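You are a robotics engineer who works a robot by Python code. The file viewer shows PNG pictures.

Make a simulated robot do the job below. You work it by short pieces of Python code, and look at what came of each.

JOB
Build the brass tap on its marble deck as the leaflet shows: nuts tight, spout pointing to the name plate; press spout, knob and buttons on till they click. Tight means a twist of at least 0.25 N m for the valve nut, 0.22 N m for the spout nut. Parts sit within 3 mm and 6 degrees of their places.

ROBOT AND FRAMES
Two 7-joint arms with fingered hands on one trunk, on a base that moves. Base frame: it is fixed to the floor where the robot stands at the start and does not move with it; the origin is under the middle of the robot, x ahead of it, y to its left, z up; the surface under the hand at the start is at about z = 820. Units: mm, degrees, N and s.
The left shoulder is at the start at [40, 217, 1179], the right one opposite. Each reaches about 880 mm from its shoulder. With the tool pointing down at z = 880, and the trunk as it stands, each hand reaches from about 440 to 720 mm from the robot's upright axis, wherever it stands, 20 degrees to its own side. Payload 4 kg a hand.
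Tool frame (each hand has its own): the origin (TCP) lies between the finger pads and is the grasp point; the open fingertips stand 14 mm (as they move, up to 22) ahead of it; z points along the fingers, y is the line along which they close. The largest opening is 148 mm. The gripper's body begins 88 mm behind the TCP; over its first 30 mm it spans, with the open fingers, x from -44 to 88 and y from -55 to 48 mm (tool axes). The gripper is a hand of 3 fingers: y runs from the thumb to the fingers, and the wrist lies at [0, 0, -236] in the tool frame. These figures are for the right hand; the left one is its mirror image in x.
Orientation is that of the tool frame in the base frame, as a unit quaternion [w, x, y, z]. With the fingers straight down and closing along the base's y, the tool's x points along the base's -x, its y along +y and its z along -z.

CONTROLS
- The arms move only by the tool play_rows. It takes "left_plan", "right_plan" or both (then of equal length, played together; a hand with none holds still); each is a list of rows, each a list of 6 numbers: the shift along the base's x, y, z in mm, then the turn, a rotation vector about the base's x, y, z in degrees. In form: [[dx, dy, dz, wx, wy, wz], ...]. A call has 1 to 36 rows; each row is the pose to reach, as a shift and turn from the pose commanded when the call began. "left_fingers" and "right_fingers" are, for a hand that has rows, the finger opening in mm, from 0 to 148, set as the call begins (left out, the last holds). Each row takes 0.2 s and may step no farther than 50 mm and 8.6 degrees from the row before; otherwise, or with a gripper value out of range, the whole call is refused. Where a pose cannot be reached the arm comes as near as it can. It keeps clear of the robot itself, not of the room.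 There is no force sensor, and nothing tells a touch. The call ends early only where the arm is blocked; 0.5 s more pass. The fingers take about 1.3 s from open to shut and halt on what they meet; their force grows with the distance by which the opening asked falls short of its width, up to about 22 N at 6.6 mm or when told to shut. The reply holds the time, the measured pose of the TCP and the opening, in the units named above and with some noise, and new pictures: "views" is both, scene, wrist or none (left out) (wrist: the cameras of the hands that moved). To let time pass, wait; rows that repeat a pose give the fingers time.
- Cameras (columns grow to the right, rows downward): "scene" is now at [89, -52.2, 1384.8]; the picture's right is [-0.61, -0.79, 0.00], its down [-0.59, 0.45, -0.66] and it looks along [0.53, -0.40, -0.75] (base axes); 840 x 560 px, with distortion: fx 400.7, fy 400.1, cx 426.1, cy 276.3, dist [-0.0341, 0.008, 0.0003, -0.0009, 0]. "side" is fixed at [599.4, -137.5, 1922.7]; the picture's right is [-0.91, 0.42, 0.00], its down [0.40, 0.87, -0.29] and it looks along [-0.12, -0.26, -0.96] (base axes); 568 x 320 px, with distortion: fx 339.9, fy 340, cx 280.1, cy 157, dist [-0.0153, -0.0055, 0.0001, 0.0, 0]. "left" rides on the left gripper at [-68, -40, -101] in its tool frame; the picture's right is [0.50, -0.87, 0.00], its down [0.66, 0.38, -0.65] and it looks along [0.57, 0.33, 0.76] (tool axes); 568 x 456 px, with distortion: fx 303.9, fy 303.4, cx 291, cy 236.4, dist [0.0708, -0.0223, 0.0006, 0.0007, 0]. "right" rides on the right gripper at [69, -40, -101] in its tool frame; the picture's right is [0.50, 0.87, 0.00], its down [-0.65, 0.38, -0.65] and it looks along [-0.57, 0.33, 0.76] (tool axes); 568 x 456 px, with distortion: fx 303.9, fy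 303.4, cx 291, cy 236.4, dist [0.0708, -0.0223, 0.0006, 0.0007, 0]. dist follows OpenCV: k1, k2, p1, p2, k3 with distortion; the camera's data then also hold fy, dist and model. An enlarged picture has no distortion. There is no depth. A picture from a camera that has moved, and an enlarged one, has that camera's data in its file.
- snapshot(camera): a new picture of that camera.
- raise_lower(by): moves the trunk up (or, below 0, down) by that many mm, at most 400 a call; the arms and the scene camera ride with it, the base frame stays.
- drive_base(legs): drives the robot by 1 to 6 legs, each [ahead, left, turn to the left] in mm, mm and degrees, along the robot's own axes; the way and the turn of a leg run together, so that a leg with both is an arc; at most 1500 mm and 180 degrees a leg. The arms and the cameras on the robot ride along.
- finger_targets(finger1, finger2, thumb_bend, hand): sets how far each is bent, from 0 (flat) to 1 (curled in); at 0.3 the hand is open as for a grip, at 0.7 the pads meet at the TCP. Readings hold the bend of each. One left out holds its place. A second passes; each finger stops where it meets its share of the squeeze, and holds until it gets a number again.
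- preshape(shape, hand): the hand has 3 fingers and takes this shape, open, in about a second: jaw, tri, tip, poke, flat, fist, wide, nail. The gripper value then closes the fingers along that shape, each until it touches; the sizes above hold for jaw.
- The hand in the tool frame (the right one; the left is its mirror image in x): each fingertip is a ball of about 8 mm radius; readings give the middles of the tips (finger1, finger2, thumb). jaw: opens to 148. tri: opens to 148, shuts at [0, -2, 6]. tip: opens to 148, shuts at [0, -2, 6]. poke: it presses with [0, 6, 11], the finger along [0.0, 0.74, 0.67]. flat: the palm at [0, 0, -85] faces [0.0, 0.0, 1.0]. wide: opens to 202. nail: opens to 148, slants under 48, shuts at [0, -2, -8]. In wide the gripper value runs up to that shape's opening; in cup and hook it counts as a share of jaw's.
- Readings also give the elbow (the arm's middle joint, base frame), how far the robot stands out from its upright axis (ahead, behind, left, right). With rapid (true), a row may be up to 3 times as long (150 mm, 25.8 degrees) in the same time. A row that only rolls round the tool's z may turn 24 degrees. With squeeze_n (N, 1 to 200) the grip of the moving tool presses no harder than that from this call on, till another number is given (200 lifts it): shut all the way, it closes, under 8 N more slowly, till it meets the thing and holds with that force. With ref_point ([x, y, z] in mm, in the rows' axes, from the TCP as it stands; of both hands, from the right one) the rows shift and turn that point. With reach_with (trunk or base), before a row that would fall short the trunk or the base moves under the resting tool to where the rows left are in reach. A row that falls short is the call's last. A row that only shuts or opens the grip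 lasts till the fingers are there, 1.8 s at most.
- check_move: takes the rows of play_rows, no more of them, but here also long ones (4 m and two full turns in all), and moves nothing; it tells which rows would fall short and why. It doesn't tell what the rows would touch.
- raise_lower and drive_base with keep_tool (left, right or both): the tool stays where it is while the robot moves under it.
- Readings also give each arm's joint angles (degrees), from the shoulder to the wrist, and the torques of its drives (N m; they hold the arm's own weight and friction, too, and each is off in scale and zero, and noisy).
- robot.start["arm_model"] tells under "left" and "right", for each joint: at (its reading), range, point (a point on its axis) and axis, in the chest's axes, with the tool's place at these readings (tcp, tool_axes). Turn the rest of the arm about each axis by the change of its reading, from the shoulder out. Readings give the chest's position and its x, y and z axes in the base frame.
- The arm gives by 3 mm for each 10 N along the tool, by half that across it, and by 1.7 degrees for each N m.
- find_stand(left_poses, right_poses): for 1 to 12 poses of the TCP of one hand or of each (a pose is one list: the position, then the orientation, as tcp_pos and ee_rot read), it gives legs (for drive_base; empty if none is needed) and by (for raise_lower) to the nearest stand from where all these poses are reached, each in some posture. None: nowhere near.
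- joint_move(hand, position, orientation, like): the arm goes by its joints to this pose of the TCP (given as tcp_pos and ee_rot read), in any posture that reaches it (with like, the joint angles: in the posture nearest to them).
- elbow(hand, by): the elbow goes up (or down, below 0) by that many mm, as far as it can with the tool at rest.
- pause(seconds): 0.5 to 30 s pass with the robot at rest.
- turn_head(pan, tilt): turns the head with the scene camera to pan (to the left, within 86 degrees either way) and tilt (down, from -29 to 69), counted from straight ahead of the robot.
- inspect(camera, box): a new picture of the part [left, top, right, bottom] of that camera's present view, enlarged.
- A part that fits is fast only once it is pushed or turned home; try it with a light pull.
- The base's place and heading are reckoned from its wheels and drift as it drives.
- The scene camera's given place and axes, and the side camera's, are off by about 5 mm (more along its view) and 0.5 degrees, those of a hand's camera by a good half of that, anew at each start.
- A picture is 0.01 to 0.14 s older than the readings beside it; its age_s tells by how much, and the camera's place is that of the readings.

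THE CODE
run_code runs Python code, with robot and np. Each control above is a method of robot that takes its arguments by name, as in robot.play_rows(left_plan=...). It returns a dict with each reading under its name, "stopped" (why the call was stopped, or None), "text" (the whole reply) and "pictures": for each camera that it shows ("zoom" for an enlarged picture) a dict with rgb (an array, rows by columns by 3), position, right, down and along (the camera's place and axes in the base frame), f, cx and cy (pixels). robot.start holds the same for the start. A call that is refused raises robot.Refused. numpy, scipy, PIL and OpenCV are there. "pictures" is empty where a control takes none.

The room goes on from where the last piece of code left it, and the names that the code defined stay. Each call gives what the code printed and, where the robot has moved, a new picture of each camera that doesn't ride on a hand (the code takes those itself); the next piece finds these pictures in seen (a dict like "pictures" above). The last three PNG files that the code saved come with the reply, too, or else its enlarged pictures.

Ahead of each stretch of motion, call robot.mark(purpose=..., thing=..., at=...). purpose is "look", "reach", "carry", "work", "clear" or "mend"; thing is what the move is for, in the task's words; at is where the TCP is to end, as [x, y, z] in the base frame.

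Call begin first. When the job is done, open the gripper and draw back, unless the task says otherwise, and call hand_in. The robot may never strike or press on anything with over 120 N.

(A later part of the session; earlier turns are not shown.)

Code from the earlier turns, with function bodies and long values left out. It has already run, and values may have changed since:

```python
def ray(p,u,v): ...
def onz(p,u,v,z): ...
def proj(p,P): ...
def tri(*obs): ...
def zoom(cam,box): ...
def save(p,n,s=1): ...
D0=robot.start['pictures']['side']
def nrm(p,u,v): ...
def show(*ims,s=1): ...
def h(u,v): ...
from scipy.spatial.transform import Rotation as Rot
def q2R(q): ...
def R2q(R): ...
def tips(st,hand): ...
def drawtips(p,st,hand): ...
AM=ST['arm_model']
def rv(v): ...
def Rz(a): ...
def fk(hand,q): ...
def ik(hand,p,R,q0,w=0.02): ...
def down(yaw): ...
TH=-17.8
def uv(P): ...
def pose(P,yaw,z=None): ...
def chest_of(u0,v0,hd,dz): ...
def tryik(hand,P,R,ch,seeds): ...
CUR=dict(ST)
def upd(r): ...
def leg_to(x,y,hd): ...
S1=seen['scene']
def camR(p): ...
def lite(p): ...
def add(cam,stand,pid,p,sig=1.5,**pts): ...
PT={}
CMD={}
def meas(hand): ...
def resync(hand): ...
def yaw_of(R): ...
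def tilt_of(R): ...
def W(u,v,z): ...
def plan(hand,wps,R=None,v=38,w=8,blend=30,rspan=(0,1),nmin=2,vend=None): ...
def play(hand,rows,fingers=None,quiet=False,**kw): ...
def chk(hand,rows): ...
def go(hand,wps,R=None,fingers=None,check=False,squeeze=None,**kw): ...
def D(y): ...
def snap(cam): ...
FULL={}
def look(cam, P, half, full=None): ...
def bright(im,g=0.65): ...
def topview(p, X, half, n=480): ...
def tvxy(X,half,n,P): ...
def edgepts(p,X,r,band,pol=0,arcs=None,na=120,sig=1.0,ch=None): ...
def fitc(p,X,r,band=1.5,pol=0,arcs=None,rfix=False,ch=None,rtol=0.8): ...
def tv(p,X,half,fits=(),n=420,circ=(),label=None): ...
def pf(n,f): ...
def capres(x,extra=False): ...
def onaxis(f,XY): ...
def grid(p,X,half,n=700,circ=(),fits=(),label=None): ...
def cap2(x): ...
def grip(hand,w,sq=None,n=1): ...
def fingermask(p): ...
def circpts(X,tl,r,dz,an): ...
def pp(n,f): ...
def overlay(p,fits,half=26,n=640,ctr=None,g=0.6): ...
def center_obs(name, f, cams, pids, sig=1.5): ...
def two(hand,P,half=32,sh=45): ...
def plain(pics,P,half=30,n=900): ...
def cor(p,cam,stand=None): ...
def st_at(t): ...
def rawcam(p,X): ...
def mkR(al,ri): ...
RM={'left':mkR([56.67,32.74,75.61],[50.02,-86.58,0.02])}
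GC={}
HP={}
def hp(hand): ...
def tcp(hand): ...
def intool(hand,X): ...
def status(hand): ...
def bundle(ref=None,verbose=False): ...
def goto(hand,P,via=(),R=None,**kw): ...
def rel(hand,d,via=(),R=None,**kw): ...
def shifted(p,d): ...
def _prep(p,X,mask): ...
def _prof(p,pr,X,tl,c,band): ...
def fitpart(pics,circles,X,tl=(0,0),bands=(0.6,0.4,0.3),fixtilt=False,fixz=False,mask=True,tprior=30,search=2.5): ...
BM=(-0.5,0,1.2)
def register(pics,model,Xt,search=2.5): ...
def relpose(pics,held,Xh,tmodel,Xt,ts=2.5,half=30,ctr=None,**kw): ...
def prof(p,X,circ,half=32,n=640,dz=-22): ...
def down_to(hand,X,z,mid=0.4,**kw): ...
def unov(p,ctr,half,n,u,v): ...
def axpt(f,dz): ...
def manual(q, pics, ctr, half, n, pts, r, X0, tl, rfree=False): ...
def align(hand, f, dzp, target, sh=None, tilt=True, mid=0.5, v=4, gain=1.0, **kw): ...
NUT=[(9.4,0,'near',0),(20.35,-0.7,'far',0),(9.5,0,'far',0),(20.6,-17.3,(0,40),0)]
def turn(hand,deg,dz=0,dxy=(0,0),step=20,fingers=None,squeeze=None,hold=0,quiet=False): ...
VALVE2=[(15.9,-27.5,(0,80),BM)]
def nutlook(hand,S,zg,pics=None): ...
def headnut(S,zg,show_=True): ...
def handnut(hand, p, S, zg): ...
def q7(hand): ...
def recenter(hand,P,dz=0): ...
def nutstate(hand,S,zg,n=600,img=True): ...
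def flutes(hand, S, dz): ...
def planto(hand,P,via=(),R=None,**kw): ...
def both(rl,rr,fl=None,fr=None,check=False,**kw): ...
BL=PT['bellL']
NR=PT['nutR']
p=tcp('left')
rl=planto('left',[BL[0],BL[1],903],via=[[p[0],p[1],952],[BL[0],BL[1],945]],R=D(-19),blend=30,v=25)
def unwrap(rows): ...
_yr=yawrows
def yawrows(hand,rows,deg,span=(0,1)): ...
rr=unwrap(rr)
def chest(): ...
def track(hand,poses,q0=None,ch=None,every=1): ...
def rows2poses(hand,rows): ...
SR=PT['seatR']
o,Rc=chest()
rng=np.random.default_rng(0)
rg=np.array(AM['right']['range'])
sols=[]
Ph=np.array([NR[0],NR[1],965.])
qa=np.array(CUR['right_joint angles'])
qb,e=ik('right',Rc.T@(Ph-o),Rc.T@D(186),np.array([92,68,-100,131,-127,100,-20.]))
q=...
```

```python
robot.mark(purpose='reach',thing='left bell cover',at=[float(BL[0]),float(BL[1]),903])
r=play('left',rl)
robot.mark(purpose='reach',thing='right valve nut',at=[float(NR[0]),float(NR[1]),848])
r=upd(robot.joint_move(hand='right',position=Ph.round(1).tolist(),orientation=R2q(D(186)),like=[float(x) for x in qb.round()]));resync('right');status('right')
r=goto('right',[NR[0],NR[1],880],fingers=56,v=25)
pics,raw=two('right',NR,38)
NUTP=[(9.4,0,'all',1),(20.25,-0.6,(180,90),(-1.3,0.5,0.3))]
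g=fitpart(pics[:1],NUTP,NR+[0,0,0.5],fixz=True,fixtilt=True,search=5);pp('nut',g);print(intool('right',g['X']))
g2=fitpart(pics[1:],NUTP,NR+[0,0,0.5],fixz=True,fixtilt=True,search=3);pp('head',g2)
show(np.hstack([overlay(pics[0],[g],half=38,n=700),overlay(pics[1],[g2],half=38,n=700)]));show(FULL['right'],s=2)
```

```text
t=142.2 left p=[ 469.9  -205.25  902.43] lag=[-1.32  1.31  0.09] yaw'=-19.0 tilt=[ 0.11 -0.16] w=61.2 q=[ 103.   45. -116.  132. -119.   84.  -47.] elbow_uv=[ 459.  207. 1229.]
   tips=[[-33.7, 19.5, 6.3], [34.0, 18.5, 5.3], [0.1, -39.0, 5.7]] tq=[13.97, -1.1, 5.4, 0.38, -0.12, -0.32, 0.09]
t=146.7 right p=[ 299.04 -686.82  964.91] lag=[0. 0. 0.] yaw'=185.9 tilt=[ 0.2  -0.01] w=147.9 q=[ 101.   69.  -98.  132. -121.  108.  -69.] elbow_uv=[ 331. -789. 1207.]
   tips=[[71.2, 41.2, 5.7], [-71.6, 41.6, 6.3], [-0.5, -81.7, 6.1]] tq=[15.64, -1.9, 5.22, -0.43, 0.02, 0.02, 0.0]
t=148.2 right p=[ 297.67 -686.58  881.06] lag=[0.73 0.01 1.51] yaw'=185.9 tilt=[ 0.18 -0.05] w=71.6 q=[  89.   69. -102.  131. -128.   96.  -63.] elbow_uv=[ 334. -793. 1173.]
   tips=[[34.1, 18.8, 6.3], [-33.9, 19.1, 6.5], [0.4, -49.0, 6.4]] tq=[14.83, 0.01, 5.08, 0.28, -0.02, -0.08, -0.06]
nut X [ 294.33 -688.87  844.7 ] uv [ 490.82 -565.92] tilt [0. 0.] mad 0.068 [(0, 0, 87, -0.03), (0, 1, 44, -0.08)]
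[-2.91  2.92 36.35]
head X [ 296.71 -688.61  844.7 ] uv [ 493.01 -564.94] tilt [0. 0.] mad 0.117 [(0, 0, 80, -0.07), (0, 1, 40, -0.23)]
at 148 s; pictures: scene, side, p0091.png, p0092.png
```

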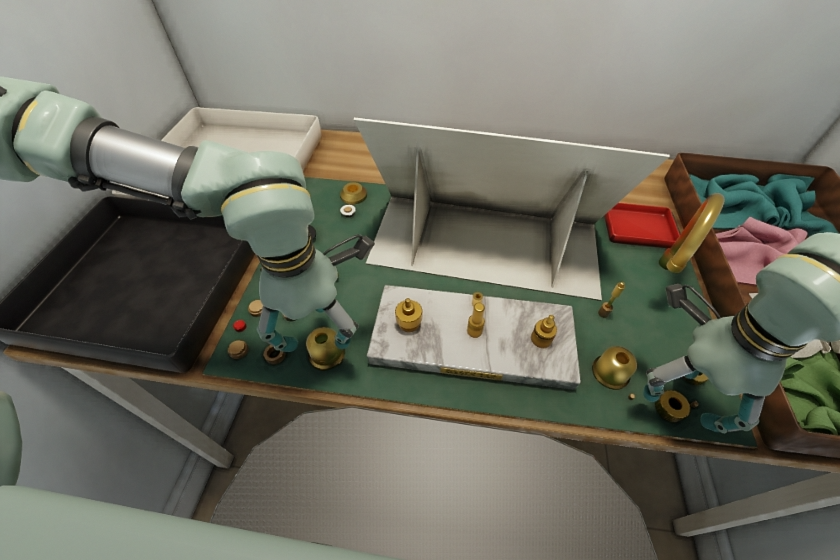

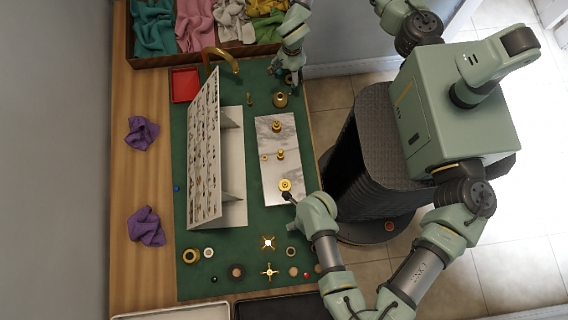

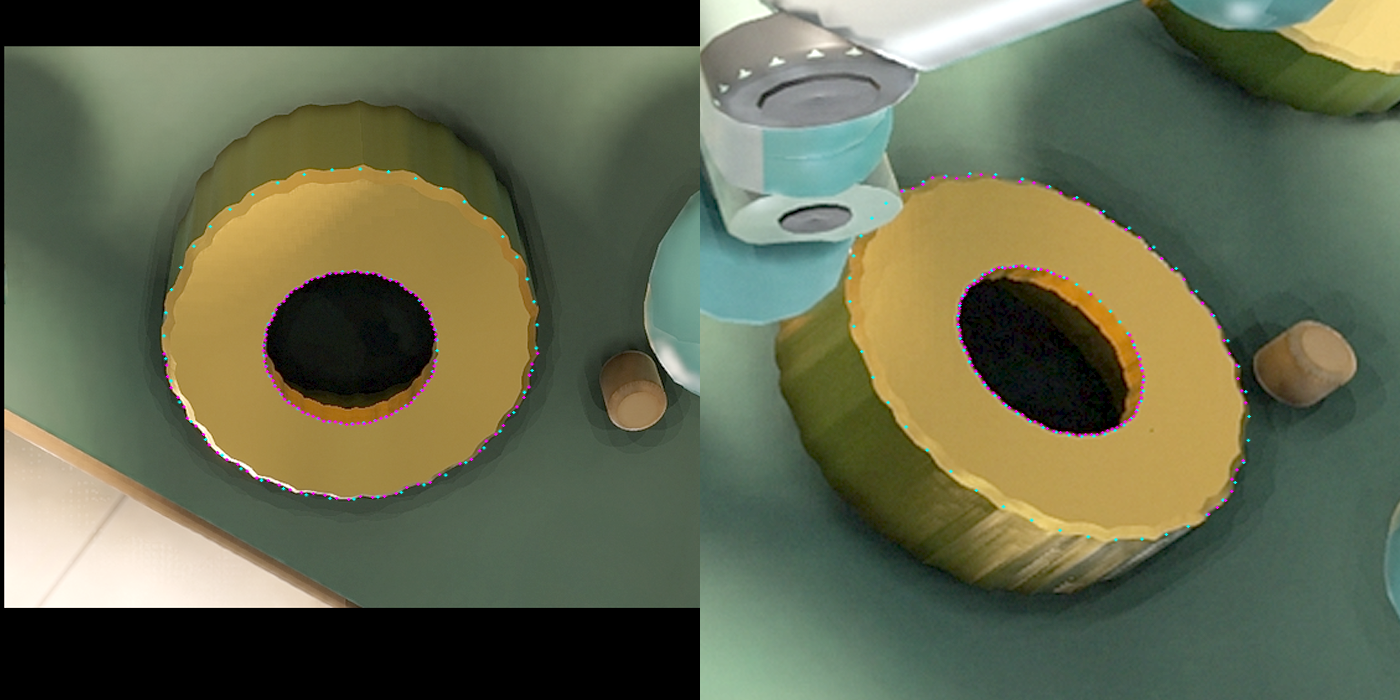

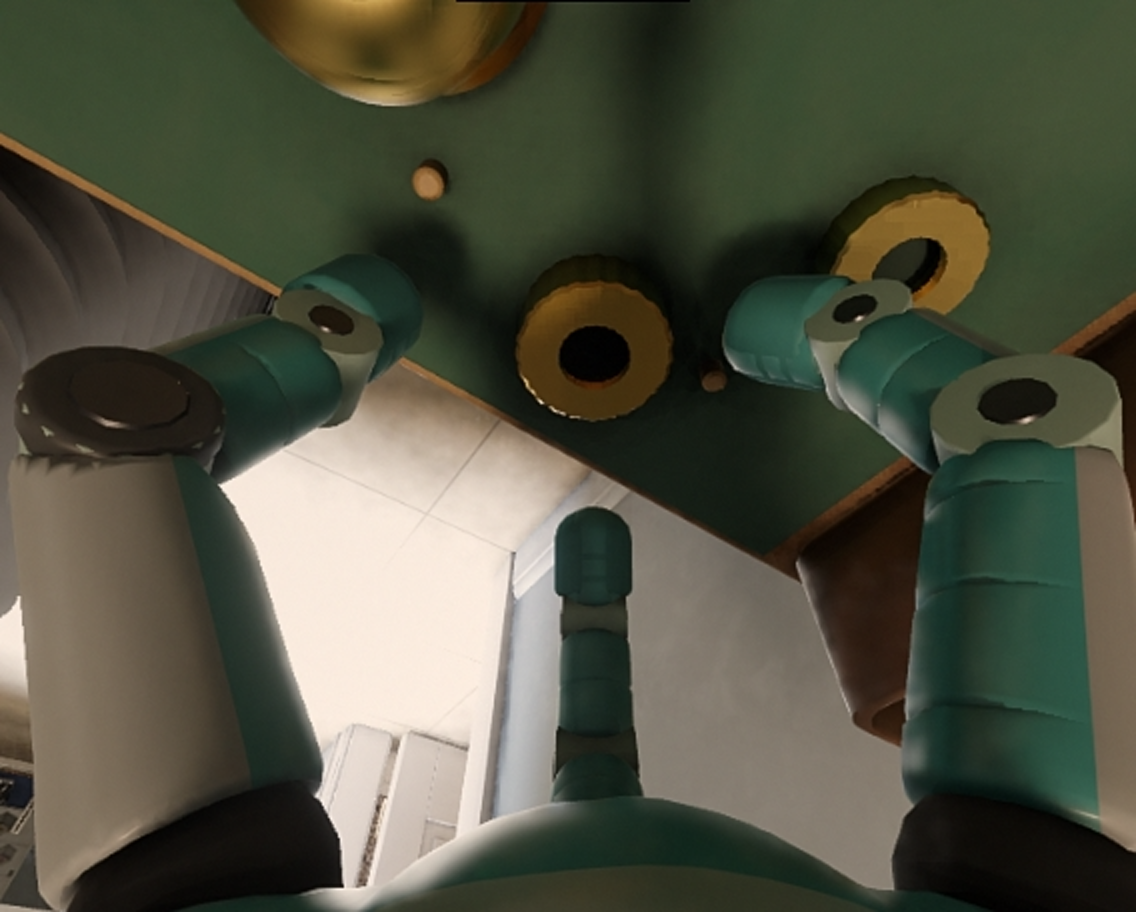

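```python
add('right',1,'r2',raw[0],1.5,nutR=proj(pics[0],g['X']));add('scene',1,'s12',raw[1],1.5,nutR=proj(pics[1],g2['X']))
GC['right']=GC['right']+[1.0,0,0];HP.clear()
print(meas('right')[0],tcp('right'))
Xn=(g['X']+g2['X'])/2
r=down_to('right',Xn,849,v=8,fingers=54)
pics,raw=two('right',NR,38)
g=fitpart(pics[:1],NUTP,NR+[0,0,0.5],fixz=True,fixtilt=True,search=5);print(intool('right',g['X']))
a=overlay(pics[0],[g],half=42,n=700)
r=grip('right',0,10)
pics,raw=two('right',NR,38)
g=fitpart(pics[:1],NUTP,NR+[0,0,0.5],fixz=True,fixtilt=True,search=5);pp('nut',g);print(intool('right',g['X']))
g2=fitpart(pics[1:],NUTP,NR+[0,0,0.5],fixz=True,fixtilt=True,search=4);pp('head',g2)
show(np.hstack([a,overlay(pics[0],[g],half=38,n=700)]));show(overlay(pics[1],[g2],half=45,n=700))
```

```text
[ 297.  -689.6  880.5] [ 298.01 -687.45  881.13]
shift [ -2.5   -1.29 -32.13]
t=150.2 right p=[ 295.8  -689.36  848.26] lag=[-0.48  0.89  2.24] yaw'=185.9 tilt=[ 0.12 -0.11] w=54.0 q=[  86.   68. -106.  129. -131.   91.  -60.] elbow_uv=[ 336. -790. 1158.]
   tips=[[30.8, 17.1, 6.1], [-30.2, 16.6, 6.2], [-0.7, -35.1, 5.6]] tq=[14.61, 0.34, 4.62, 0.52, -0.08, -0.12, 0.01]
[-0.65  0.21  3.57]
t=151.8 right p=[ 295.83 -689.44  847.94] lag=[-0.48  0.79  1.94] yaw'=185.9 tilt=[ 0.14 -0.11] w=36.1 q=[  86.   68. -106.  129. -131.   91.  -60.] elbow_uv=[ 336. -790. 1158.]
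   tips=[[22.2, 13.8, 5.4], [-21.6, 12.6, 7.2], [0.3, -25.0, 6.5]] tq=[15.39, 0.78, 5.02, 0.85, 0.0, -0.05, -0.03]
nut X [ 294.44 -690.99  844.7 ] uv [ 491.58 -567.91] tilt [0. 0.] mad 0.074 [(0, 0, 72, 0.03), (0, 1, 44, -0.06)]
[-1.05  1.81  3.24]
head X [ 296.2  -690.33  844.7 ] uv [ 493.05 -566.74] tilt [0. 0.] mad 0.105 [(0, 0, 72, -0.08), (0, 1, 25, -0.29)]
at 152 s; pictures: scene, side, p0093.png, p0094.png
```

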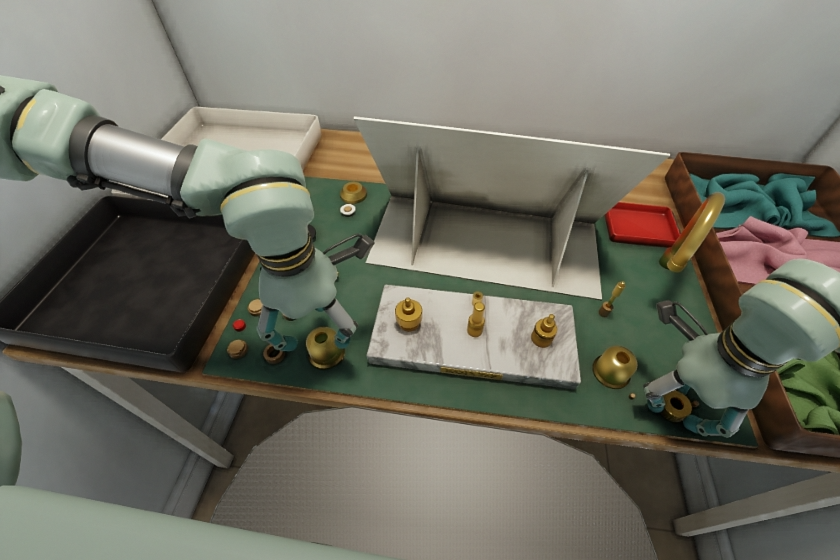

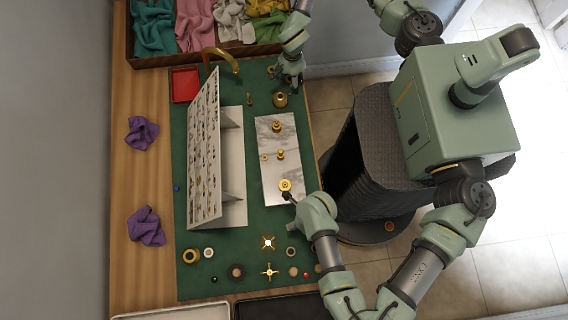

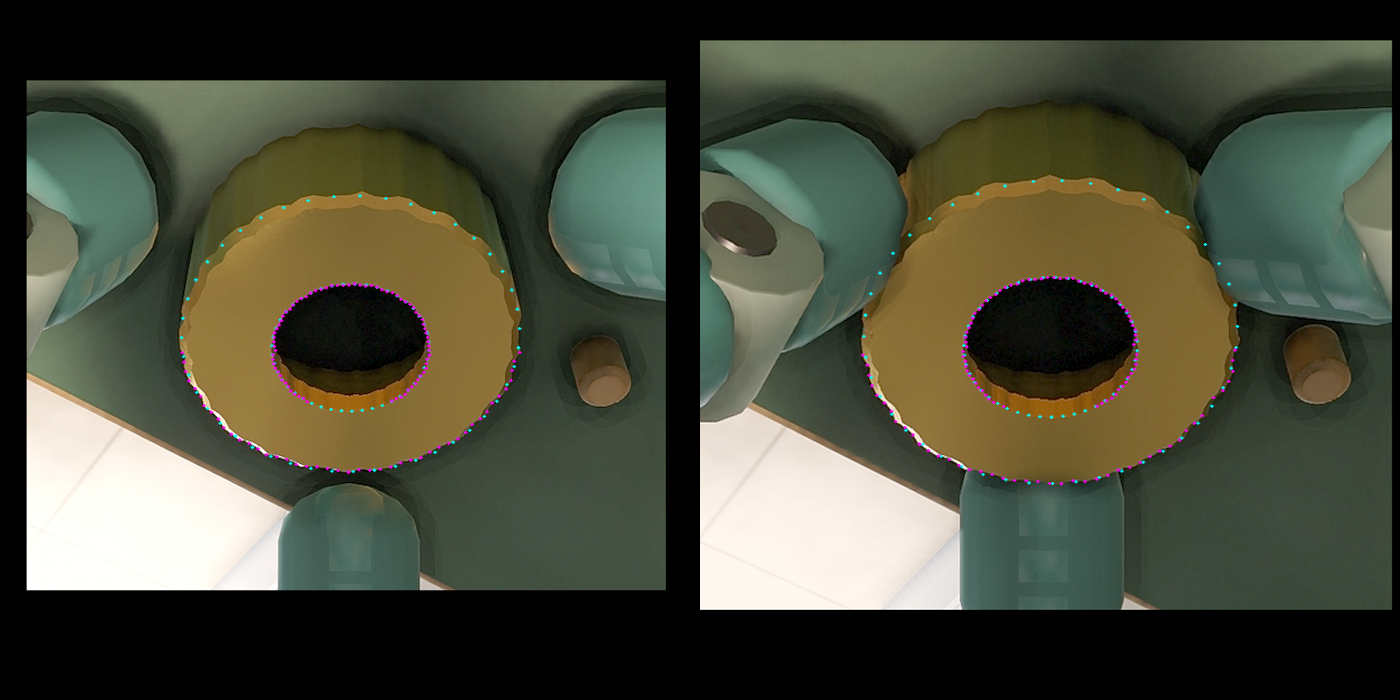

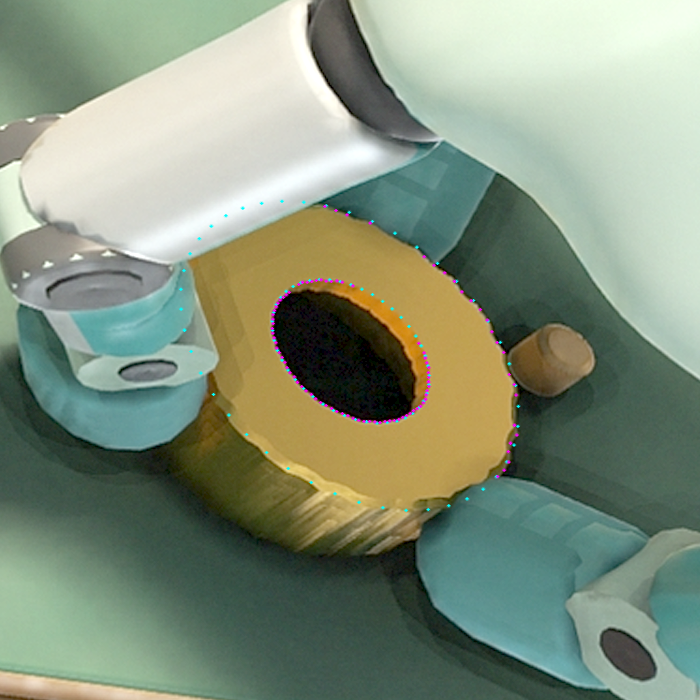

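```python
GC['right']=GC['right']+RM['right'].T@np.array([-1.65,1.46,0]);HP.clear()
S=PT['seatR'];p=tcp('right')
robot.mark(purpose='carry',thing='right valve nut to the right seat',at=[424,-533,893])
r=goto('right',[S[0],S[1],945],via=[p+[0,0,70],W(545,-440,956),[S[0],S[1],958]],blend=30,v=32)
pics,raw=two('right',S+[0,0,30],52);pT,RT=hp('right')
VALVE=[(15.9,-27.5,(0,80),BM),(15.55,0,(0,80),-1),(15.8,-2.9,(0,70),1),(15.3,3.3,(0,70),0),(8.9,3.4,(0,60),0)]
NUTH=[(9.4,0,'near',0),(20.4,-0.7,'far',0),(9.5,0,'far',0),(9.4,-3,(180,70),0),(20.6,-17.3,(0,40),0)]
d,f=relpose(pics,NUTH,pT+[0,0,-2.8],VALVE,S,ts=3.5,half=48,ctr=S+[0,0,30],search=2.5,bands=(0.6,0.5,0.4));print(intool('right',f['X']-f['sh']))
```

```text
t=155.2 right p=[ 422.93 -532.43  945.58] lag=[-1.19  1.91  2.41] yaw'=185.9 tilt=[ 0.04 -0.13] w=35.7 q=[  95.   35.  -95.  118. -121.  104.  -47.] elbow_uv=[ 494. -647. 1202.]
   tips=[[21.9, 13.9, 6.5], [-20.5, 12.0, 5.1], [0.3, -25.0, 6.5]] tq=[24.57, 0.29, 5.69, -0.85, 0.03, 0.01, -0.11]
 reg 0 [-3.6  -0.94  0.  ] mad 0.07 [(0, 0, 16, -0.09), (0, 1, 40, 0.02), (0, 2, 23, -0.14), (0, 3, 27, 0.02), (0, 4, 24, -0.08)]
 reg 1 [ 0.28 -0.58  0.  ] mad 0.11 [(0, 0, 36, 0.07), (0, 1, 40, 0.0), (0, 2, 35, 0.31), (0, 3, 34, -0.2), (0, 4, 29, -0.11)]
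held X [ 426.14 -532.13  941.13] uv [ 568.41 -376.39] tilt [0.96 0.33] mad 0.114 [(0, 0, 43, -0.01), (0, 1, 42, -0.04), (0, 2, 35, 0.17), (0, 3, 33, 0.06), (0, 4, 19, 0.23), (1, 0, 43, 0.0), (1, 1, 36, -0.17), (1, 2, 40, -0.01), (1, 3, 32, -0.07), (1, 4, 20, 0.09)]
d [ -2.43  -0.5  -59.87]
[-0.25  0.7   4.45]
at 155 s; pictures: scene, side, p0095.png
```

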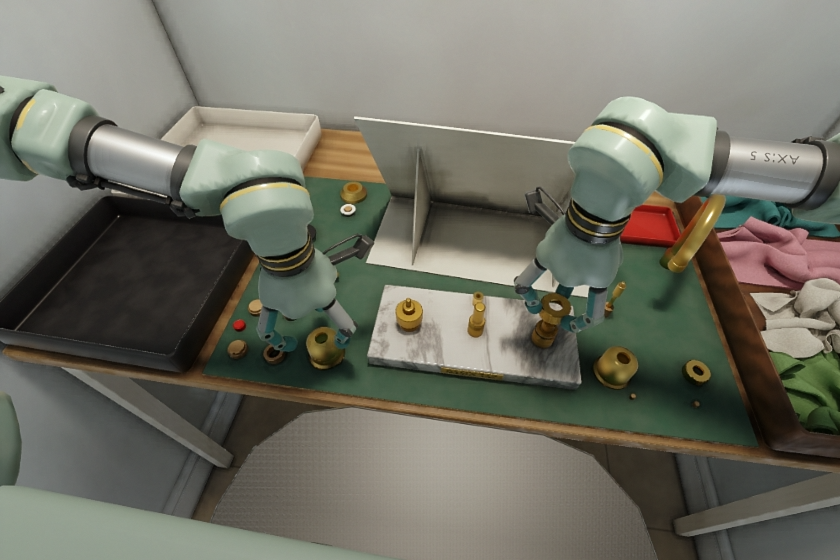

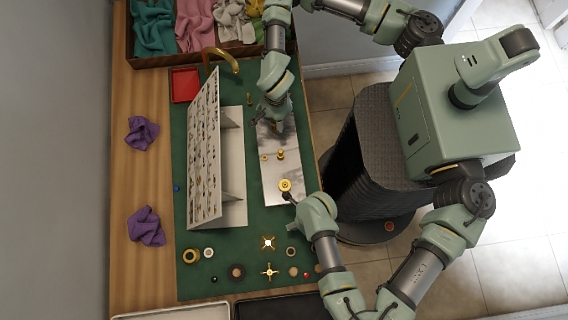

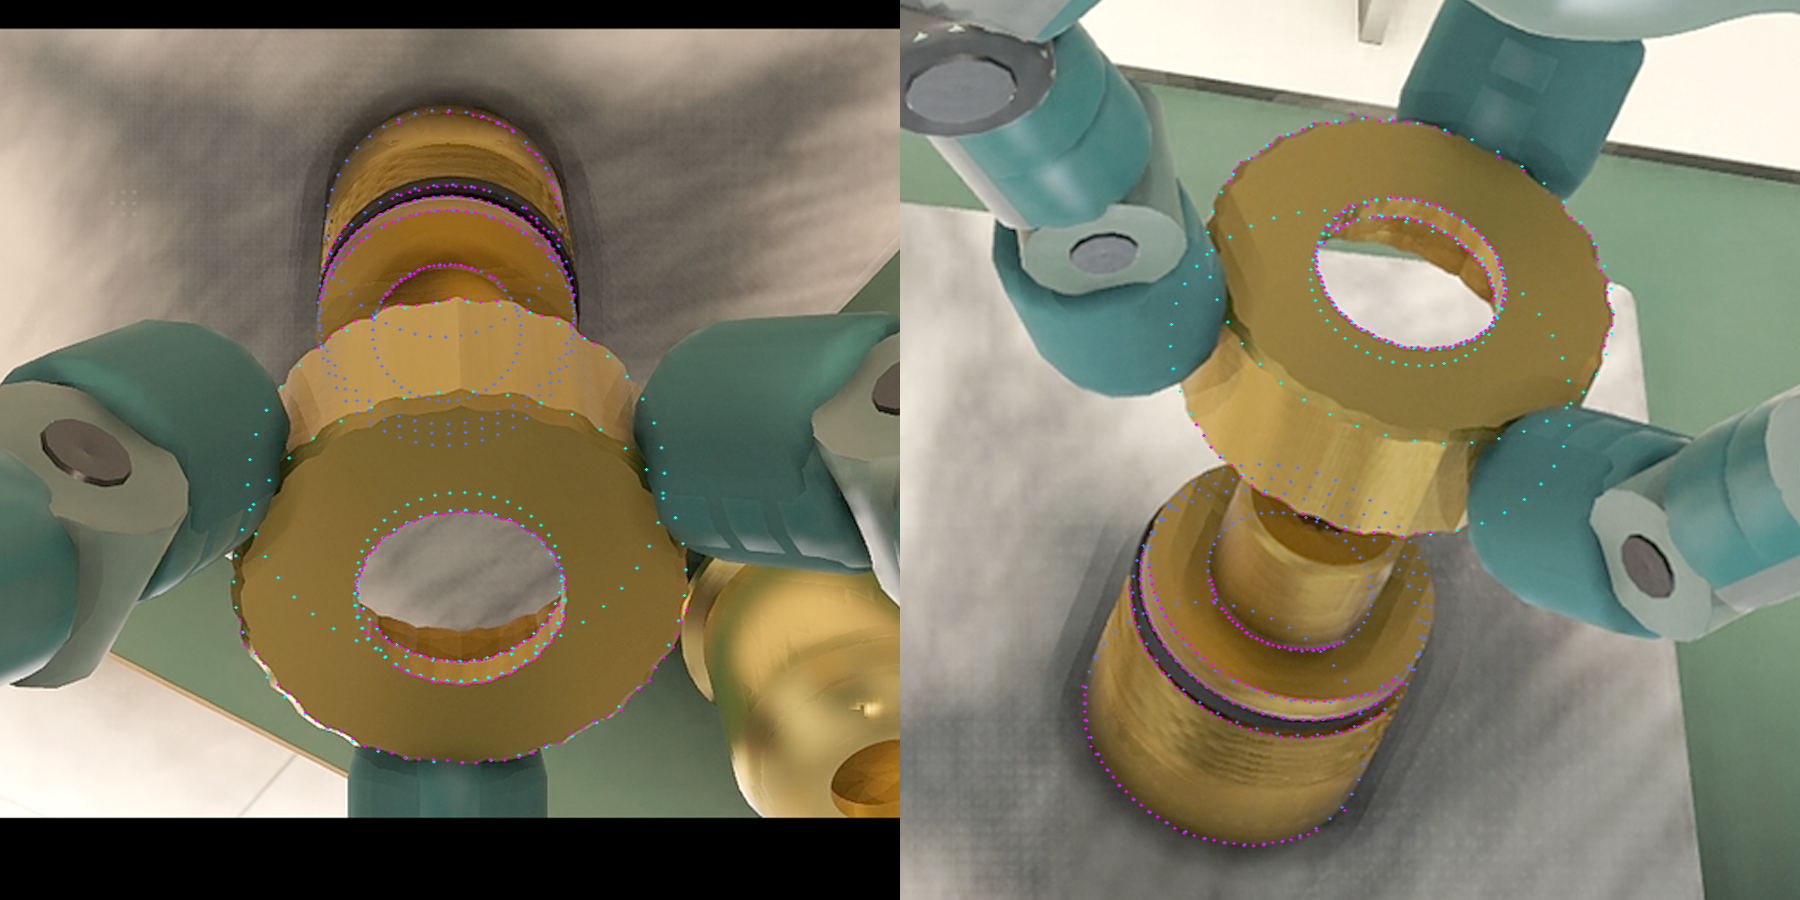

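```python
Xin=intool('right',f['X']-f['sh'])
r=align('right',f,0,S+[0,0,26.5],v=9,gain=0.5)
pics,raw=two('right',S+[0,0,10],44);pT,RT=hp('right')
q,gs=register(pics,VALVE2,S,4.5);sh=q[0]['position']-pics[0]['position']
f=fitpart(q,NUT,pT+RT@Xin+sh,search=1.5,bands=(0.6,0.5,0.4));pp('nut',f)
s=fitpart(q,[(4.0,-1.0,(180,90),0),(3.05,0,'all',0),(9.0,-16.7,(180,60),0)],S+[0,0,36],search=2,fixtilt=True);pp('stem',s)
print(f['X']-S,s['X']-S)
show(np.hstack([overlay(p,[f,g,s],ctr=S+[0,0,10],half=38,n=900) for p,g in zip(q,gs)]))
```

```text
align shift [ -2.47  -0.51 -33.36] turn [ 0.16 -0.48  0.  ]
t=156.7 right p=[ 421.16 -534.21  912.08] lag=[-0.62 -0.38  2.87] yaw'=185.9 tilt=[0.58 0.3 ] w=35.6 q=[  91.   35.  -96.  118. -124.  101.  -45.] elbow_uv=[ 490. -650. 1180.]
   tips=[[21.9, 13.9, 6.5], [-21.0, 13.5, 5.5], [0.3, -25.0, 6.5]] tq=[23.22, -0.18, 5.6, -0.22, -0.09, -0.14, 0.0]
 reg 0 [-1.89 -0.83  0.  ] mad 0.08 [(0, 0, 35, -0.01)]
 reg 1 [ 0.08 -0.41  0.  ] mad 0.08 [(0, 0, 36, 0.01)]
nut X [ 423.5  -533.61  908.41] uv [ 566.35 -378.6 ] tilt [1.41 0.86] mad 0.156 [(0, 0, 20, -0.15), (0, 1, 37, -0.11), (0, 2, 35, 0.11), (0, 3, 20, -0.09), (1, 0, 43, -0.04), (1, 1, 36, -0.14), (1, 2, 34, -0.14), (1, 3, 15, 0.14)]
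stem X [ 422.96 -533.07  916.83] uv [ 565.67 -378.26] tilt [0. 0.] mad 0.105 [(0, 0, 23, -0.05), (0, 1, 32, -0.05), (0, 2, 17, -0.06), (1, 0, 12, -0.09), (1, 1, 22, 0.08), (1, 2, 8, -0.16)]
[-0.22 -0.98 27.15] [-0.76 -0.44 35.57]
at 157 s; pictures: scene, side, p0096.png
```

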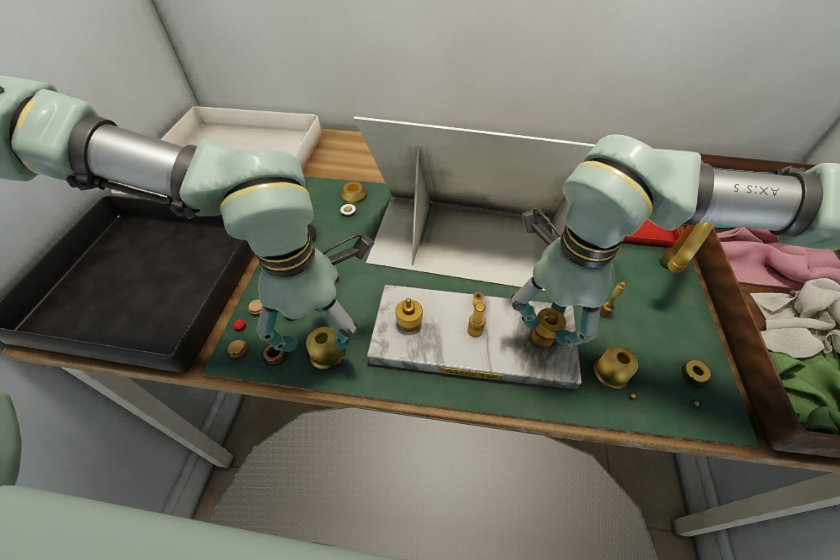

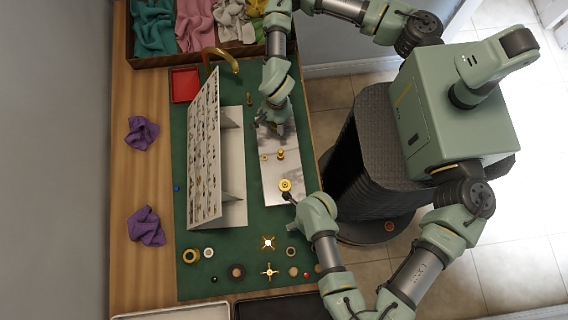

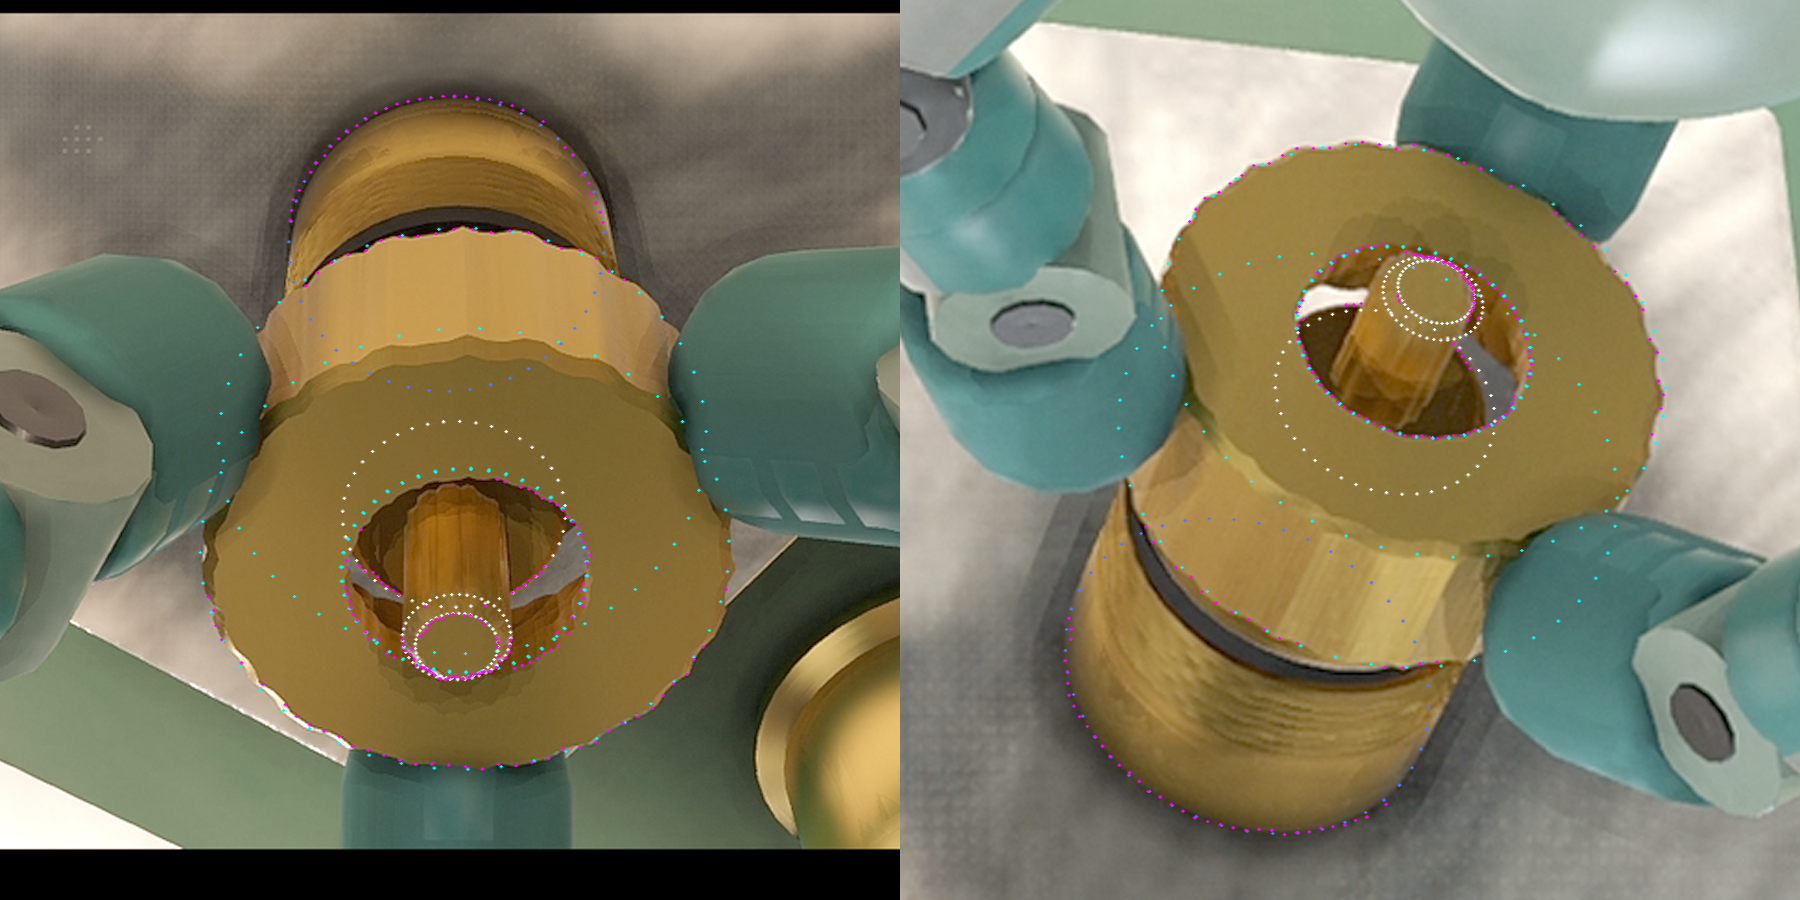

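```python
r=rel('right',[-0.4,0.7,-14.8],via=[[-0.4,0.7,-2.5]],R=rv(np.radians([0.4,-0.7,0]))@CMD['right'][1],rspan=(0,0.4),v=3,blend=1)
P,zn=nutstate('right',S,-22,img=False)
f=nutlook('right',S,14)
```

```text
t=158.3 right p=[ 419.4  -533.04  900.25] lag=[0.28 0.02 4.27] yaw'=186.0 tilt=[1.19 0.64] w=35.4 q=[  89.   36.  -97.  119. -126.  100.  -44.] elbow_uv=[ 487. -656. 1172.]
   tips=[[23.9, 14.5, 6.0], [-21.1, 13.1, 4.4], [0.3, -25.0, 6.5]] tq=[20.68, -0.54, 4.59, 0.66, 0.3, 0.16, -0.05]
nut top below stem top -22.49 side [ 0.06 -0.16] mad 0.08 0.13 axis in tool [-0.37  1.25  5.46]
 reg 0 [-3.91 -0.57  0.  ] mad 0.11 [(0, 0, 34, 0.02)]
 reg 1 [-0.08 -0.45  0.  ] mad 0.11 [(0, 0, 39, 0.01)]
nut [-0.05 -0.15 14.88] [0.08 1.7 ] 0.16 stem [-0.58  0.17 36.63] 0.1 nut in tool [0.34 0.3  4.11]
at 158 s; pictures: scene, side, p0097.png
```

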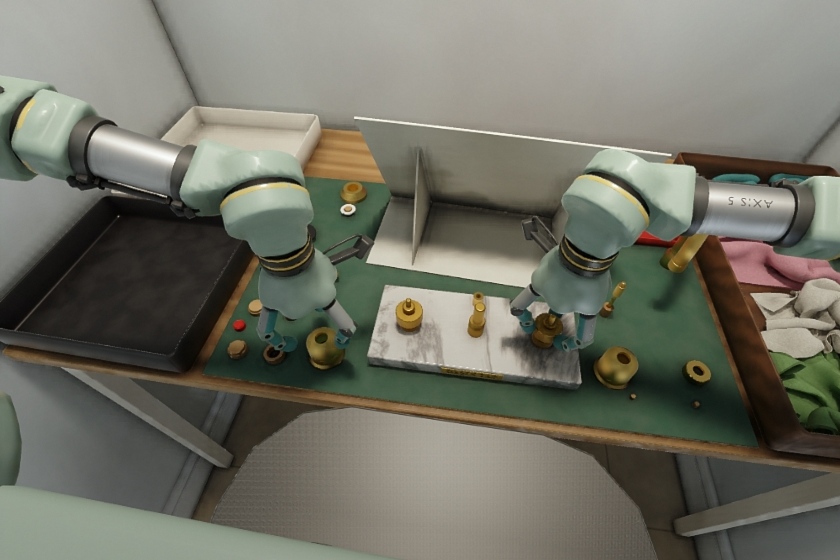

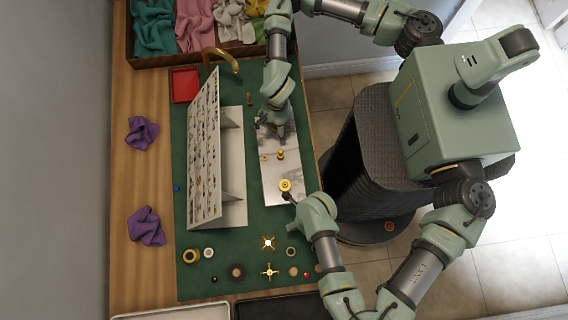

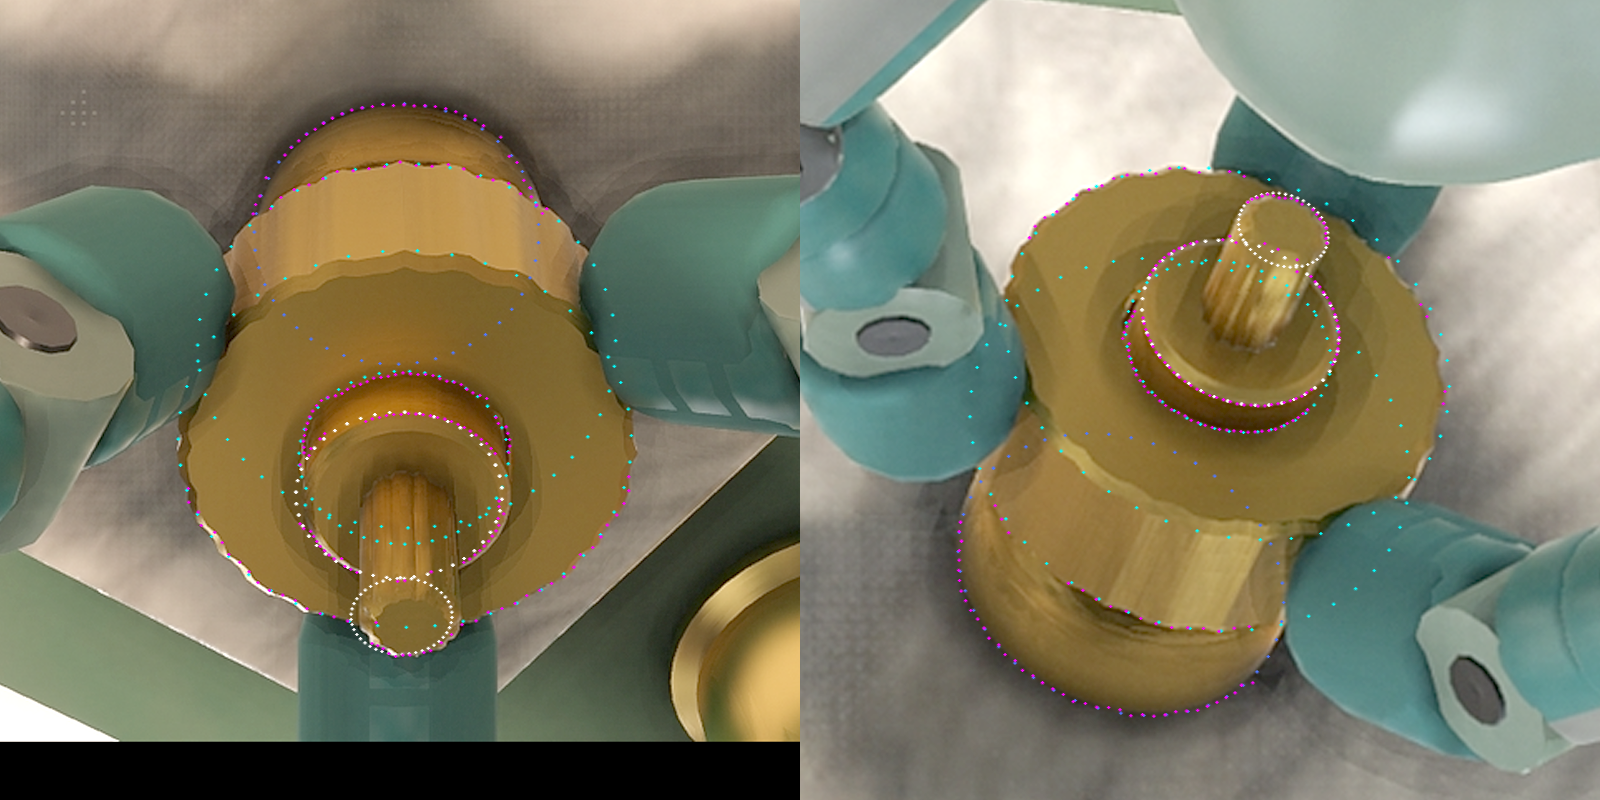

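```python
def turn(hand,deg,dz=0,dxy=(0,0),step=20,fingers=None,squeeze=None,hold=0,quiet=False,level=False):
    for tries in (0,1):
        for m in range(max(1,int(np.ceil(abs(deg)/step))),60):
            vel=np.minimum(1,np.minimum((np.arange(m)+1)/2,(m-np.arange(m))/2));t=np.cumsum(vel)/vel.sum()
            if np.abs(np.diff(np.r_[0,t*deg])).max()<=step: break
        R0_=CMD[hand][1];lev=Rot.from_matrix(down(yaw_of(R0_))@R0_.T).as_rotvec()*(1 if level else 0)
        rows=np.c_[t*dxy[0],t*dxy[1],t*dz,np.array([np.degrees((Rot.from_rotvec([0,0,np.radians(deg*x)])*Rot.from_rotvec(lev*min(1,x*2))).as_rotvec()) for x in t])]
        rows=unwrap(rows)
        if hold: rows=np.r_[np.zeros((hold,6)),rows]
        try: return play(hand,rows,fingers,quiet=quiet,**({} if squeeze is None else {'squeeze_n':squeeze}))
        except robot.Refused as e:
            print('refused',e);step=8.4
    raise RuntimeError
robot.mark(purpose='work',thing='screw down the right valve nut',at=[424,-533,891])
r=turn('right',-228,dz=-1.2)
P,zn=nutstate('right',S,-23,img=False)
r=play('right',[[0,0,1,0,0,0],[0,0,1.6,0,0,0]],fingers=50,quiet=True)
r=turn('right',340,step=23.5,level=True)
P,zn=nutstate('right',S,zn,img=True)
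```

```text
t=161.4 right p=[ 421.41 -533.21  896.87] lag=[-0.72 -1.58  3.67] yaw'=-42.2 tilt=[-1.19  0.26] w=37.2 q=[  67.   32.  -68.  116. -154.  136.  159.] elbow_uv=[ 478. -637. 1066.]
   tips=[[21.0, 14.2, 4.8], [-21.2, 13.5, 5.1], [0.7, -23.7, 4.9]] tq=[19.22, -0.26, 4.27, 1.4, 0.72, 0.45, 0.04]
nut top below stem top -22.05 side [0. 0.] mad 0.02 0.13 axis in tool [-0.35  0.46  1.65]
t=166.0 right p=[ 419.54 -531.16  898.95] lag=[-0.82  0.22  1.77] yaw'=-61.8 tilt=[-0.12  0.01] w=48.7 q=[ 105.   30. -119.  118. -110.   77. -147.] elbow_uv=[ 497. -625. 1249.]
   tips=[[28.6, 17.0, 6.5], [-29.1, 17.5, 5.9], [-0.1, -32.7, 6.6]] tq=[24.3, -0.69, 4.85, -0.58, -0.07, -0.07, -0.1]
nut top below stem top -22.23 side [0.27 0.25] mad 0.14 0.17 axis in tool [-3.22  2.23  3.92]
at 166 s; pictures: scene, side, p0098.png
```

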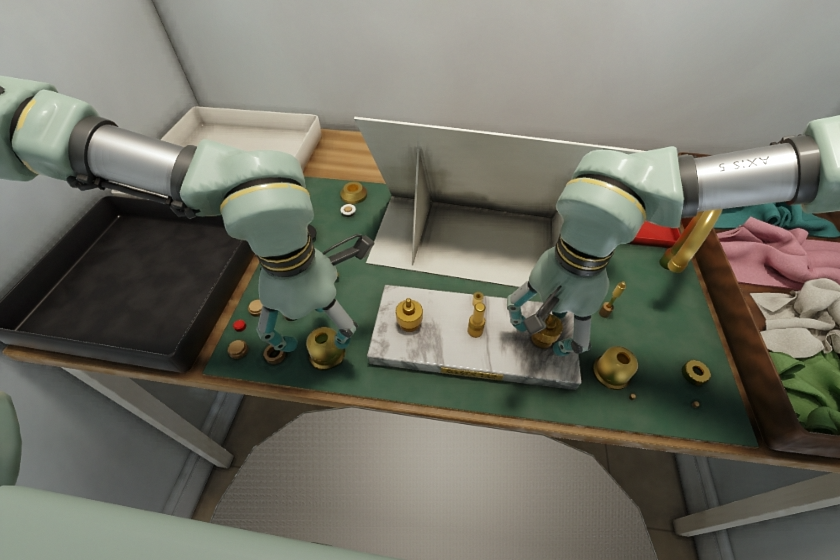

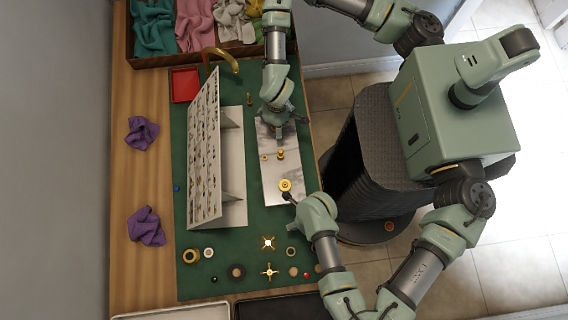

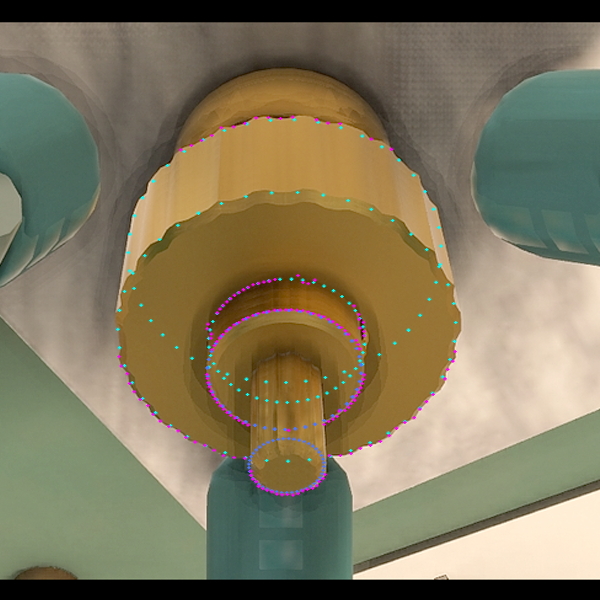

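```python
r=play('right',[[1.0,-1.4,0,0,0,0],[1.8,-2.3,0,0,0,0]],quiet=True)
r=grip('right',0,11)
r=turn('right',-338,dz=-3.0)
P,zn=nutstate('right',S,zn-1.2,img=True)
```

```text
t=167.9 right p=[ 422.34 -534.43  896.66] lag=[-1.12 -0.58 -0.33] yaw'=-61.8 tilt=[-0.15 -0.13] w=34.3 q=[ 105.   30. -119.  117. -110.   77. -148.] elbow_uv=[ 495. -628. 1248.]
   tips=[[22.8, 13.5, 6.0], [-21.9, 11.9, 4.9], [-0.7, -25.1, 6.0]] tq=[24.05, -1.12, 5.32, -1.54, -0.15, -0.2, -0.11]
t=172.1 right p=[ 421.56 -533.23  895.72] lag=[-2.42  1.32  1.47] yaw'=-40.1 tilt=[-0.3  -0.04] w=35.6 q=[  69.   33.  -71.  117. -151.  132.  161.] elbow_uv=[ 479. -642. 1073.]
   tips=[[23.6, 12.7, 5.4], [-22.6, 13.6, 5.2], [-0.1, -24.0, 6.4]] tq=[23.01, 3.19, 5.35, 0.45, -0.44, -0.11, 0.06]
nut top below stem top -23.34 side [0.09 0.2 ] mad 0.09 0.13 axis in tool [-0.53  1.24  1.8 ]
at 172 s; pictures: scene, side, p0099.png
```

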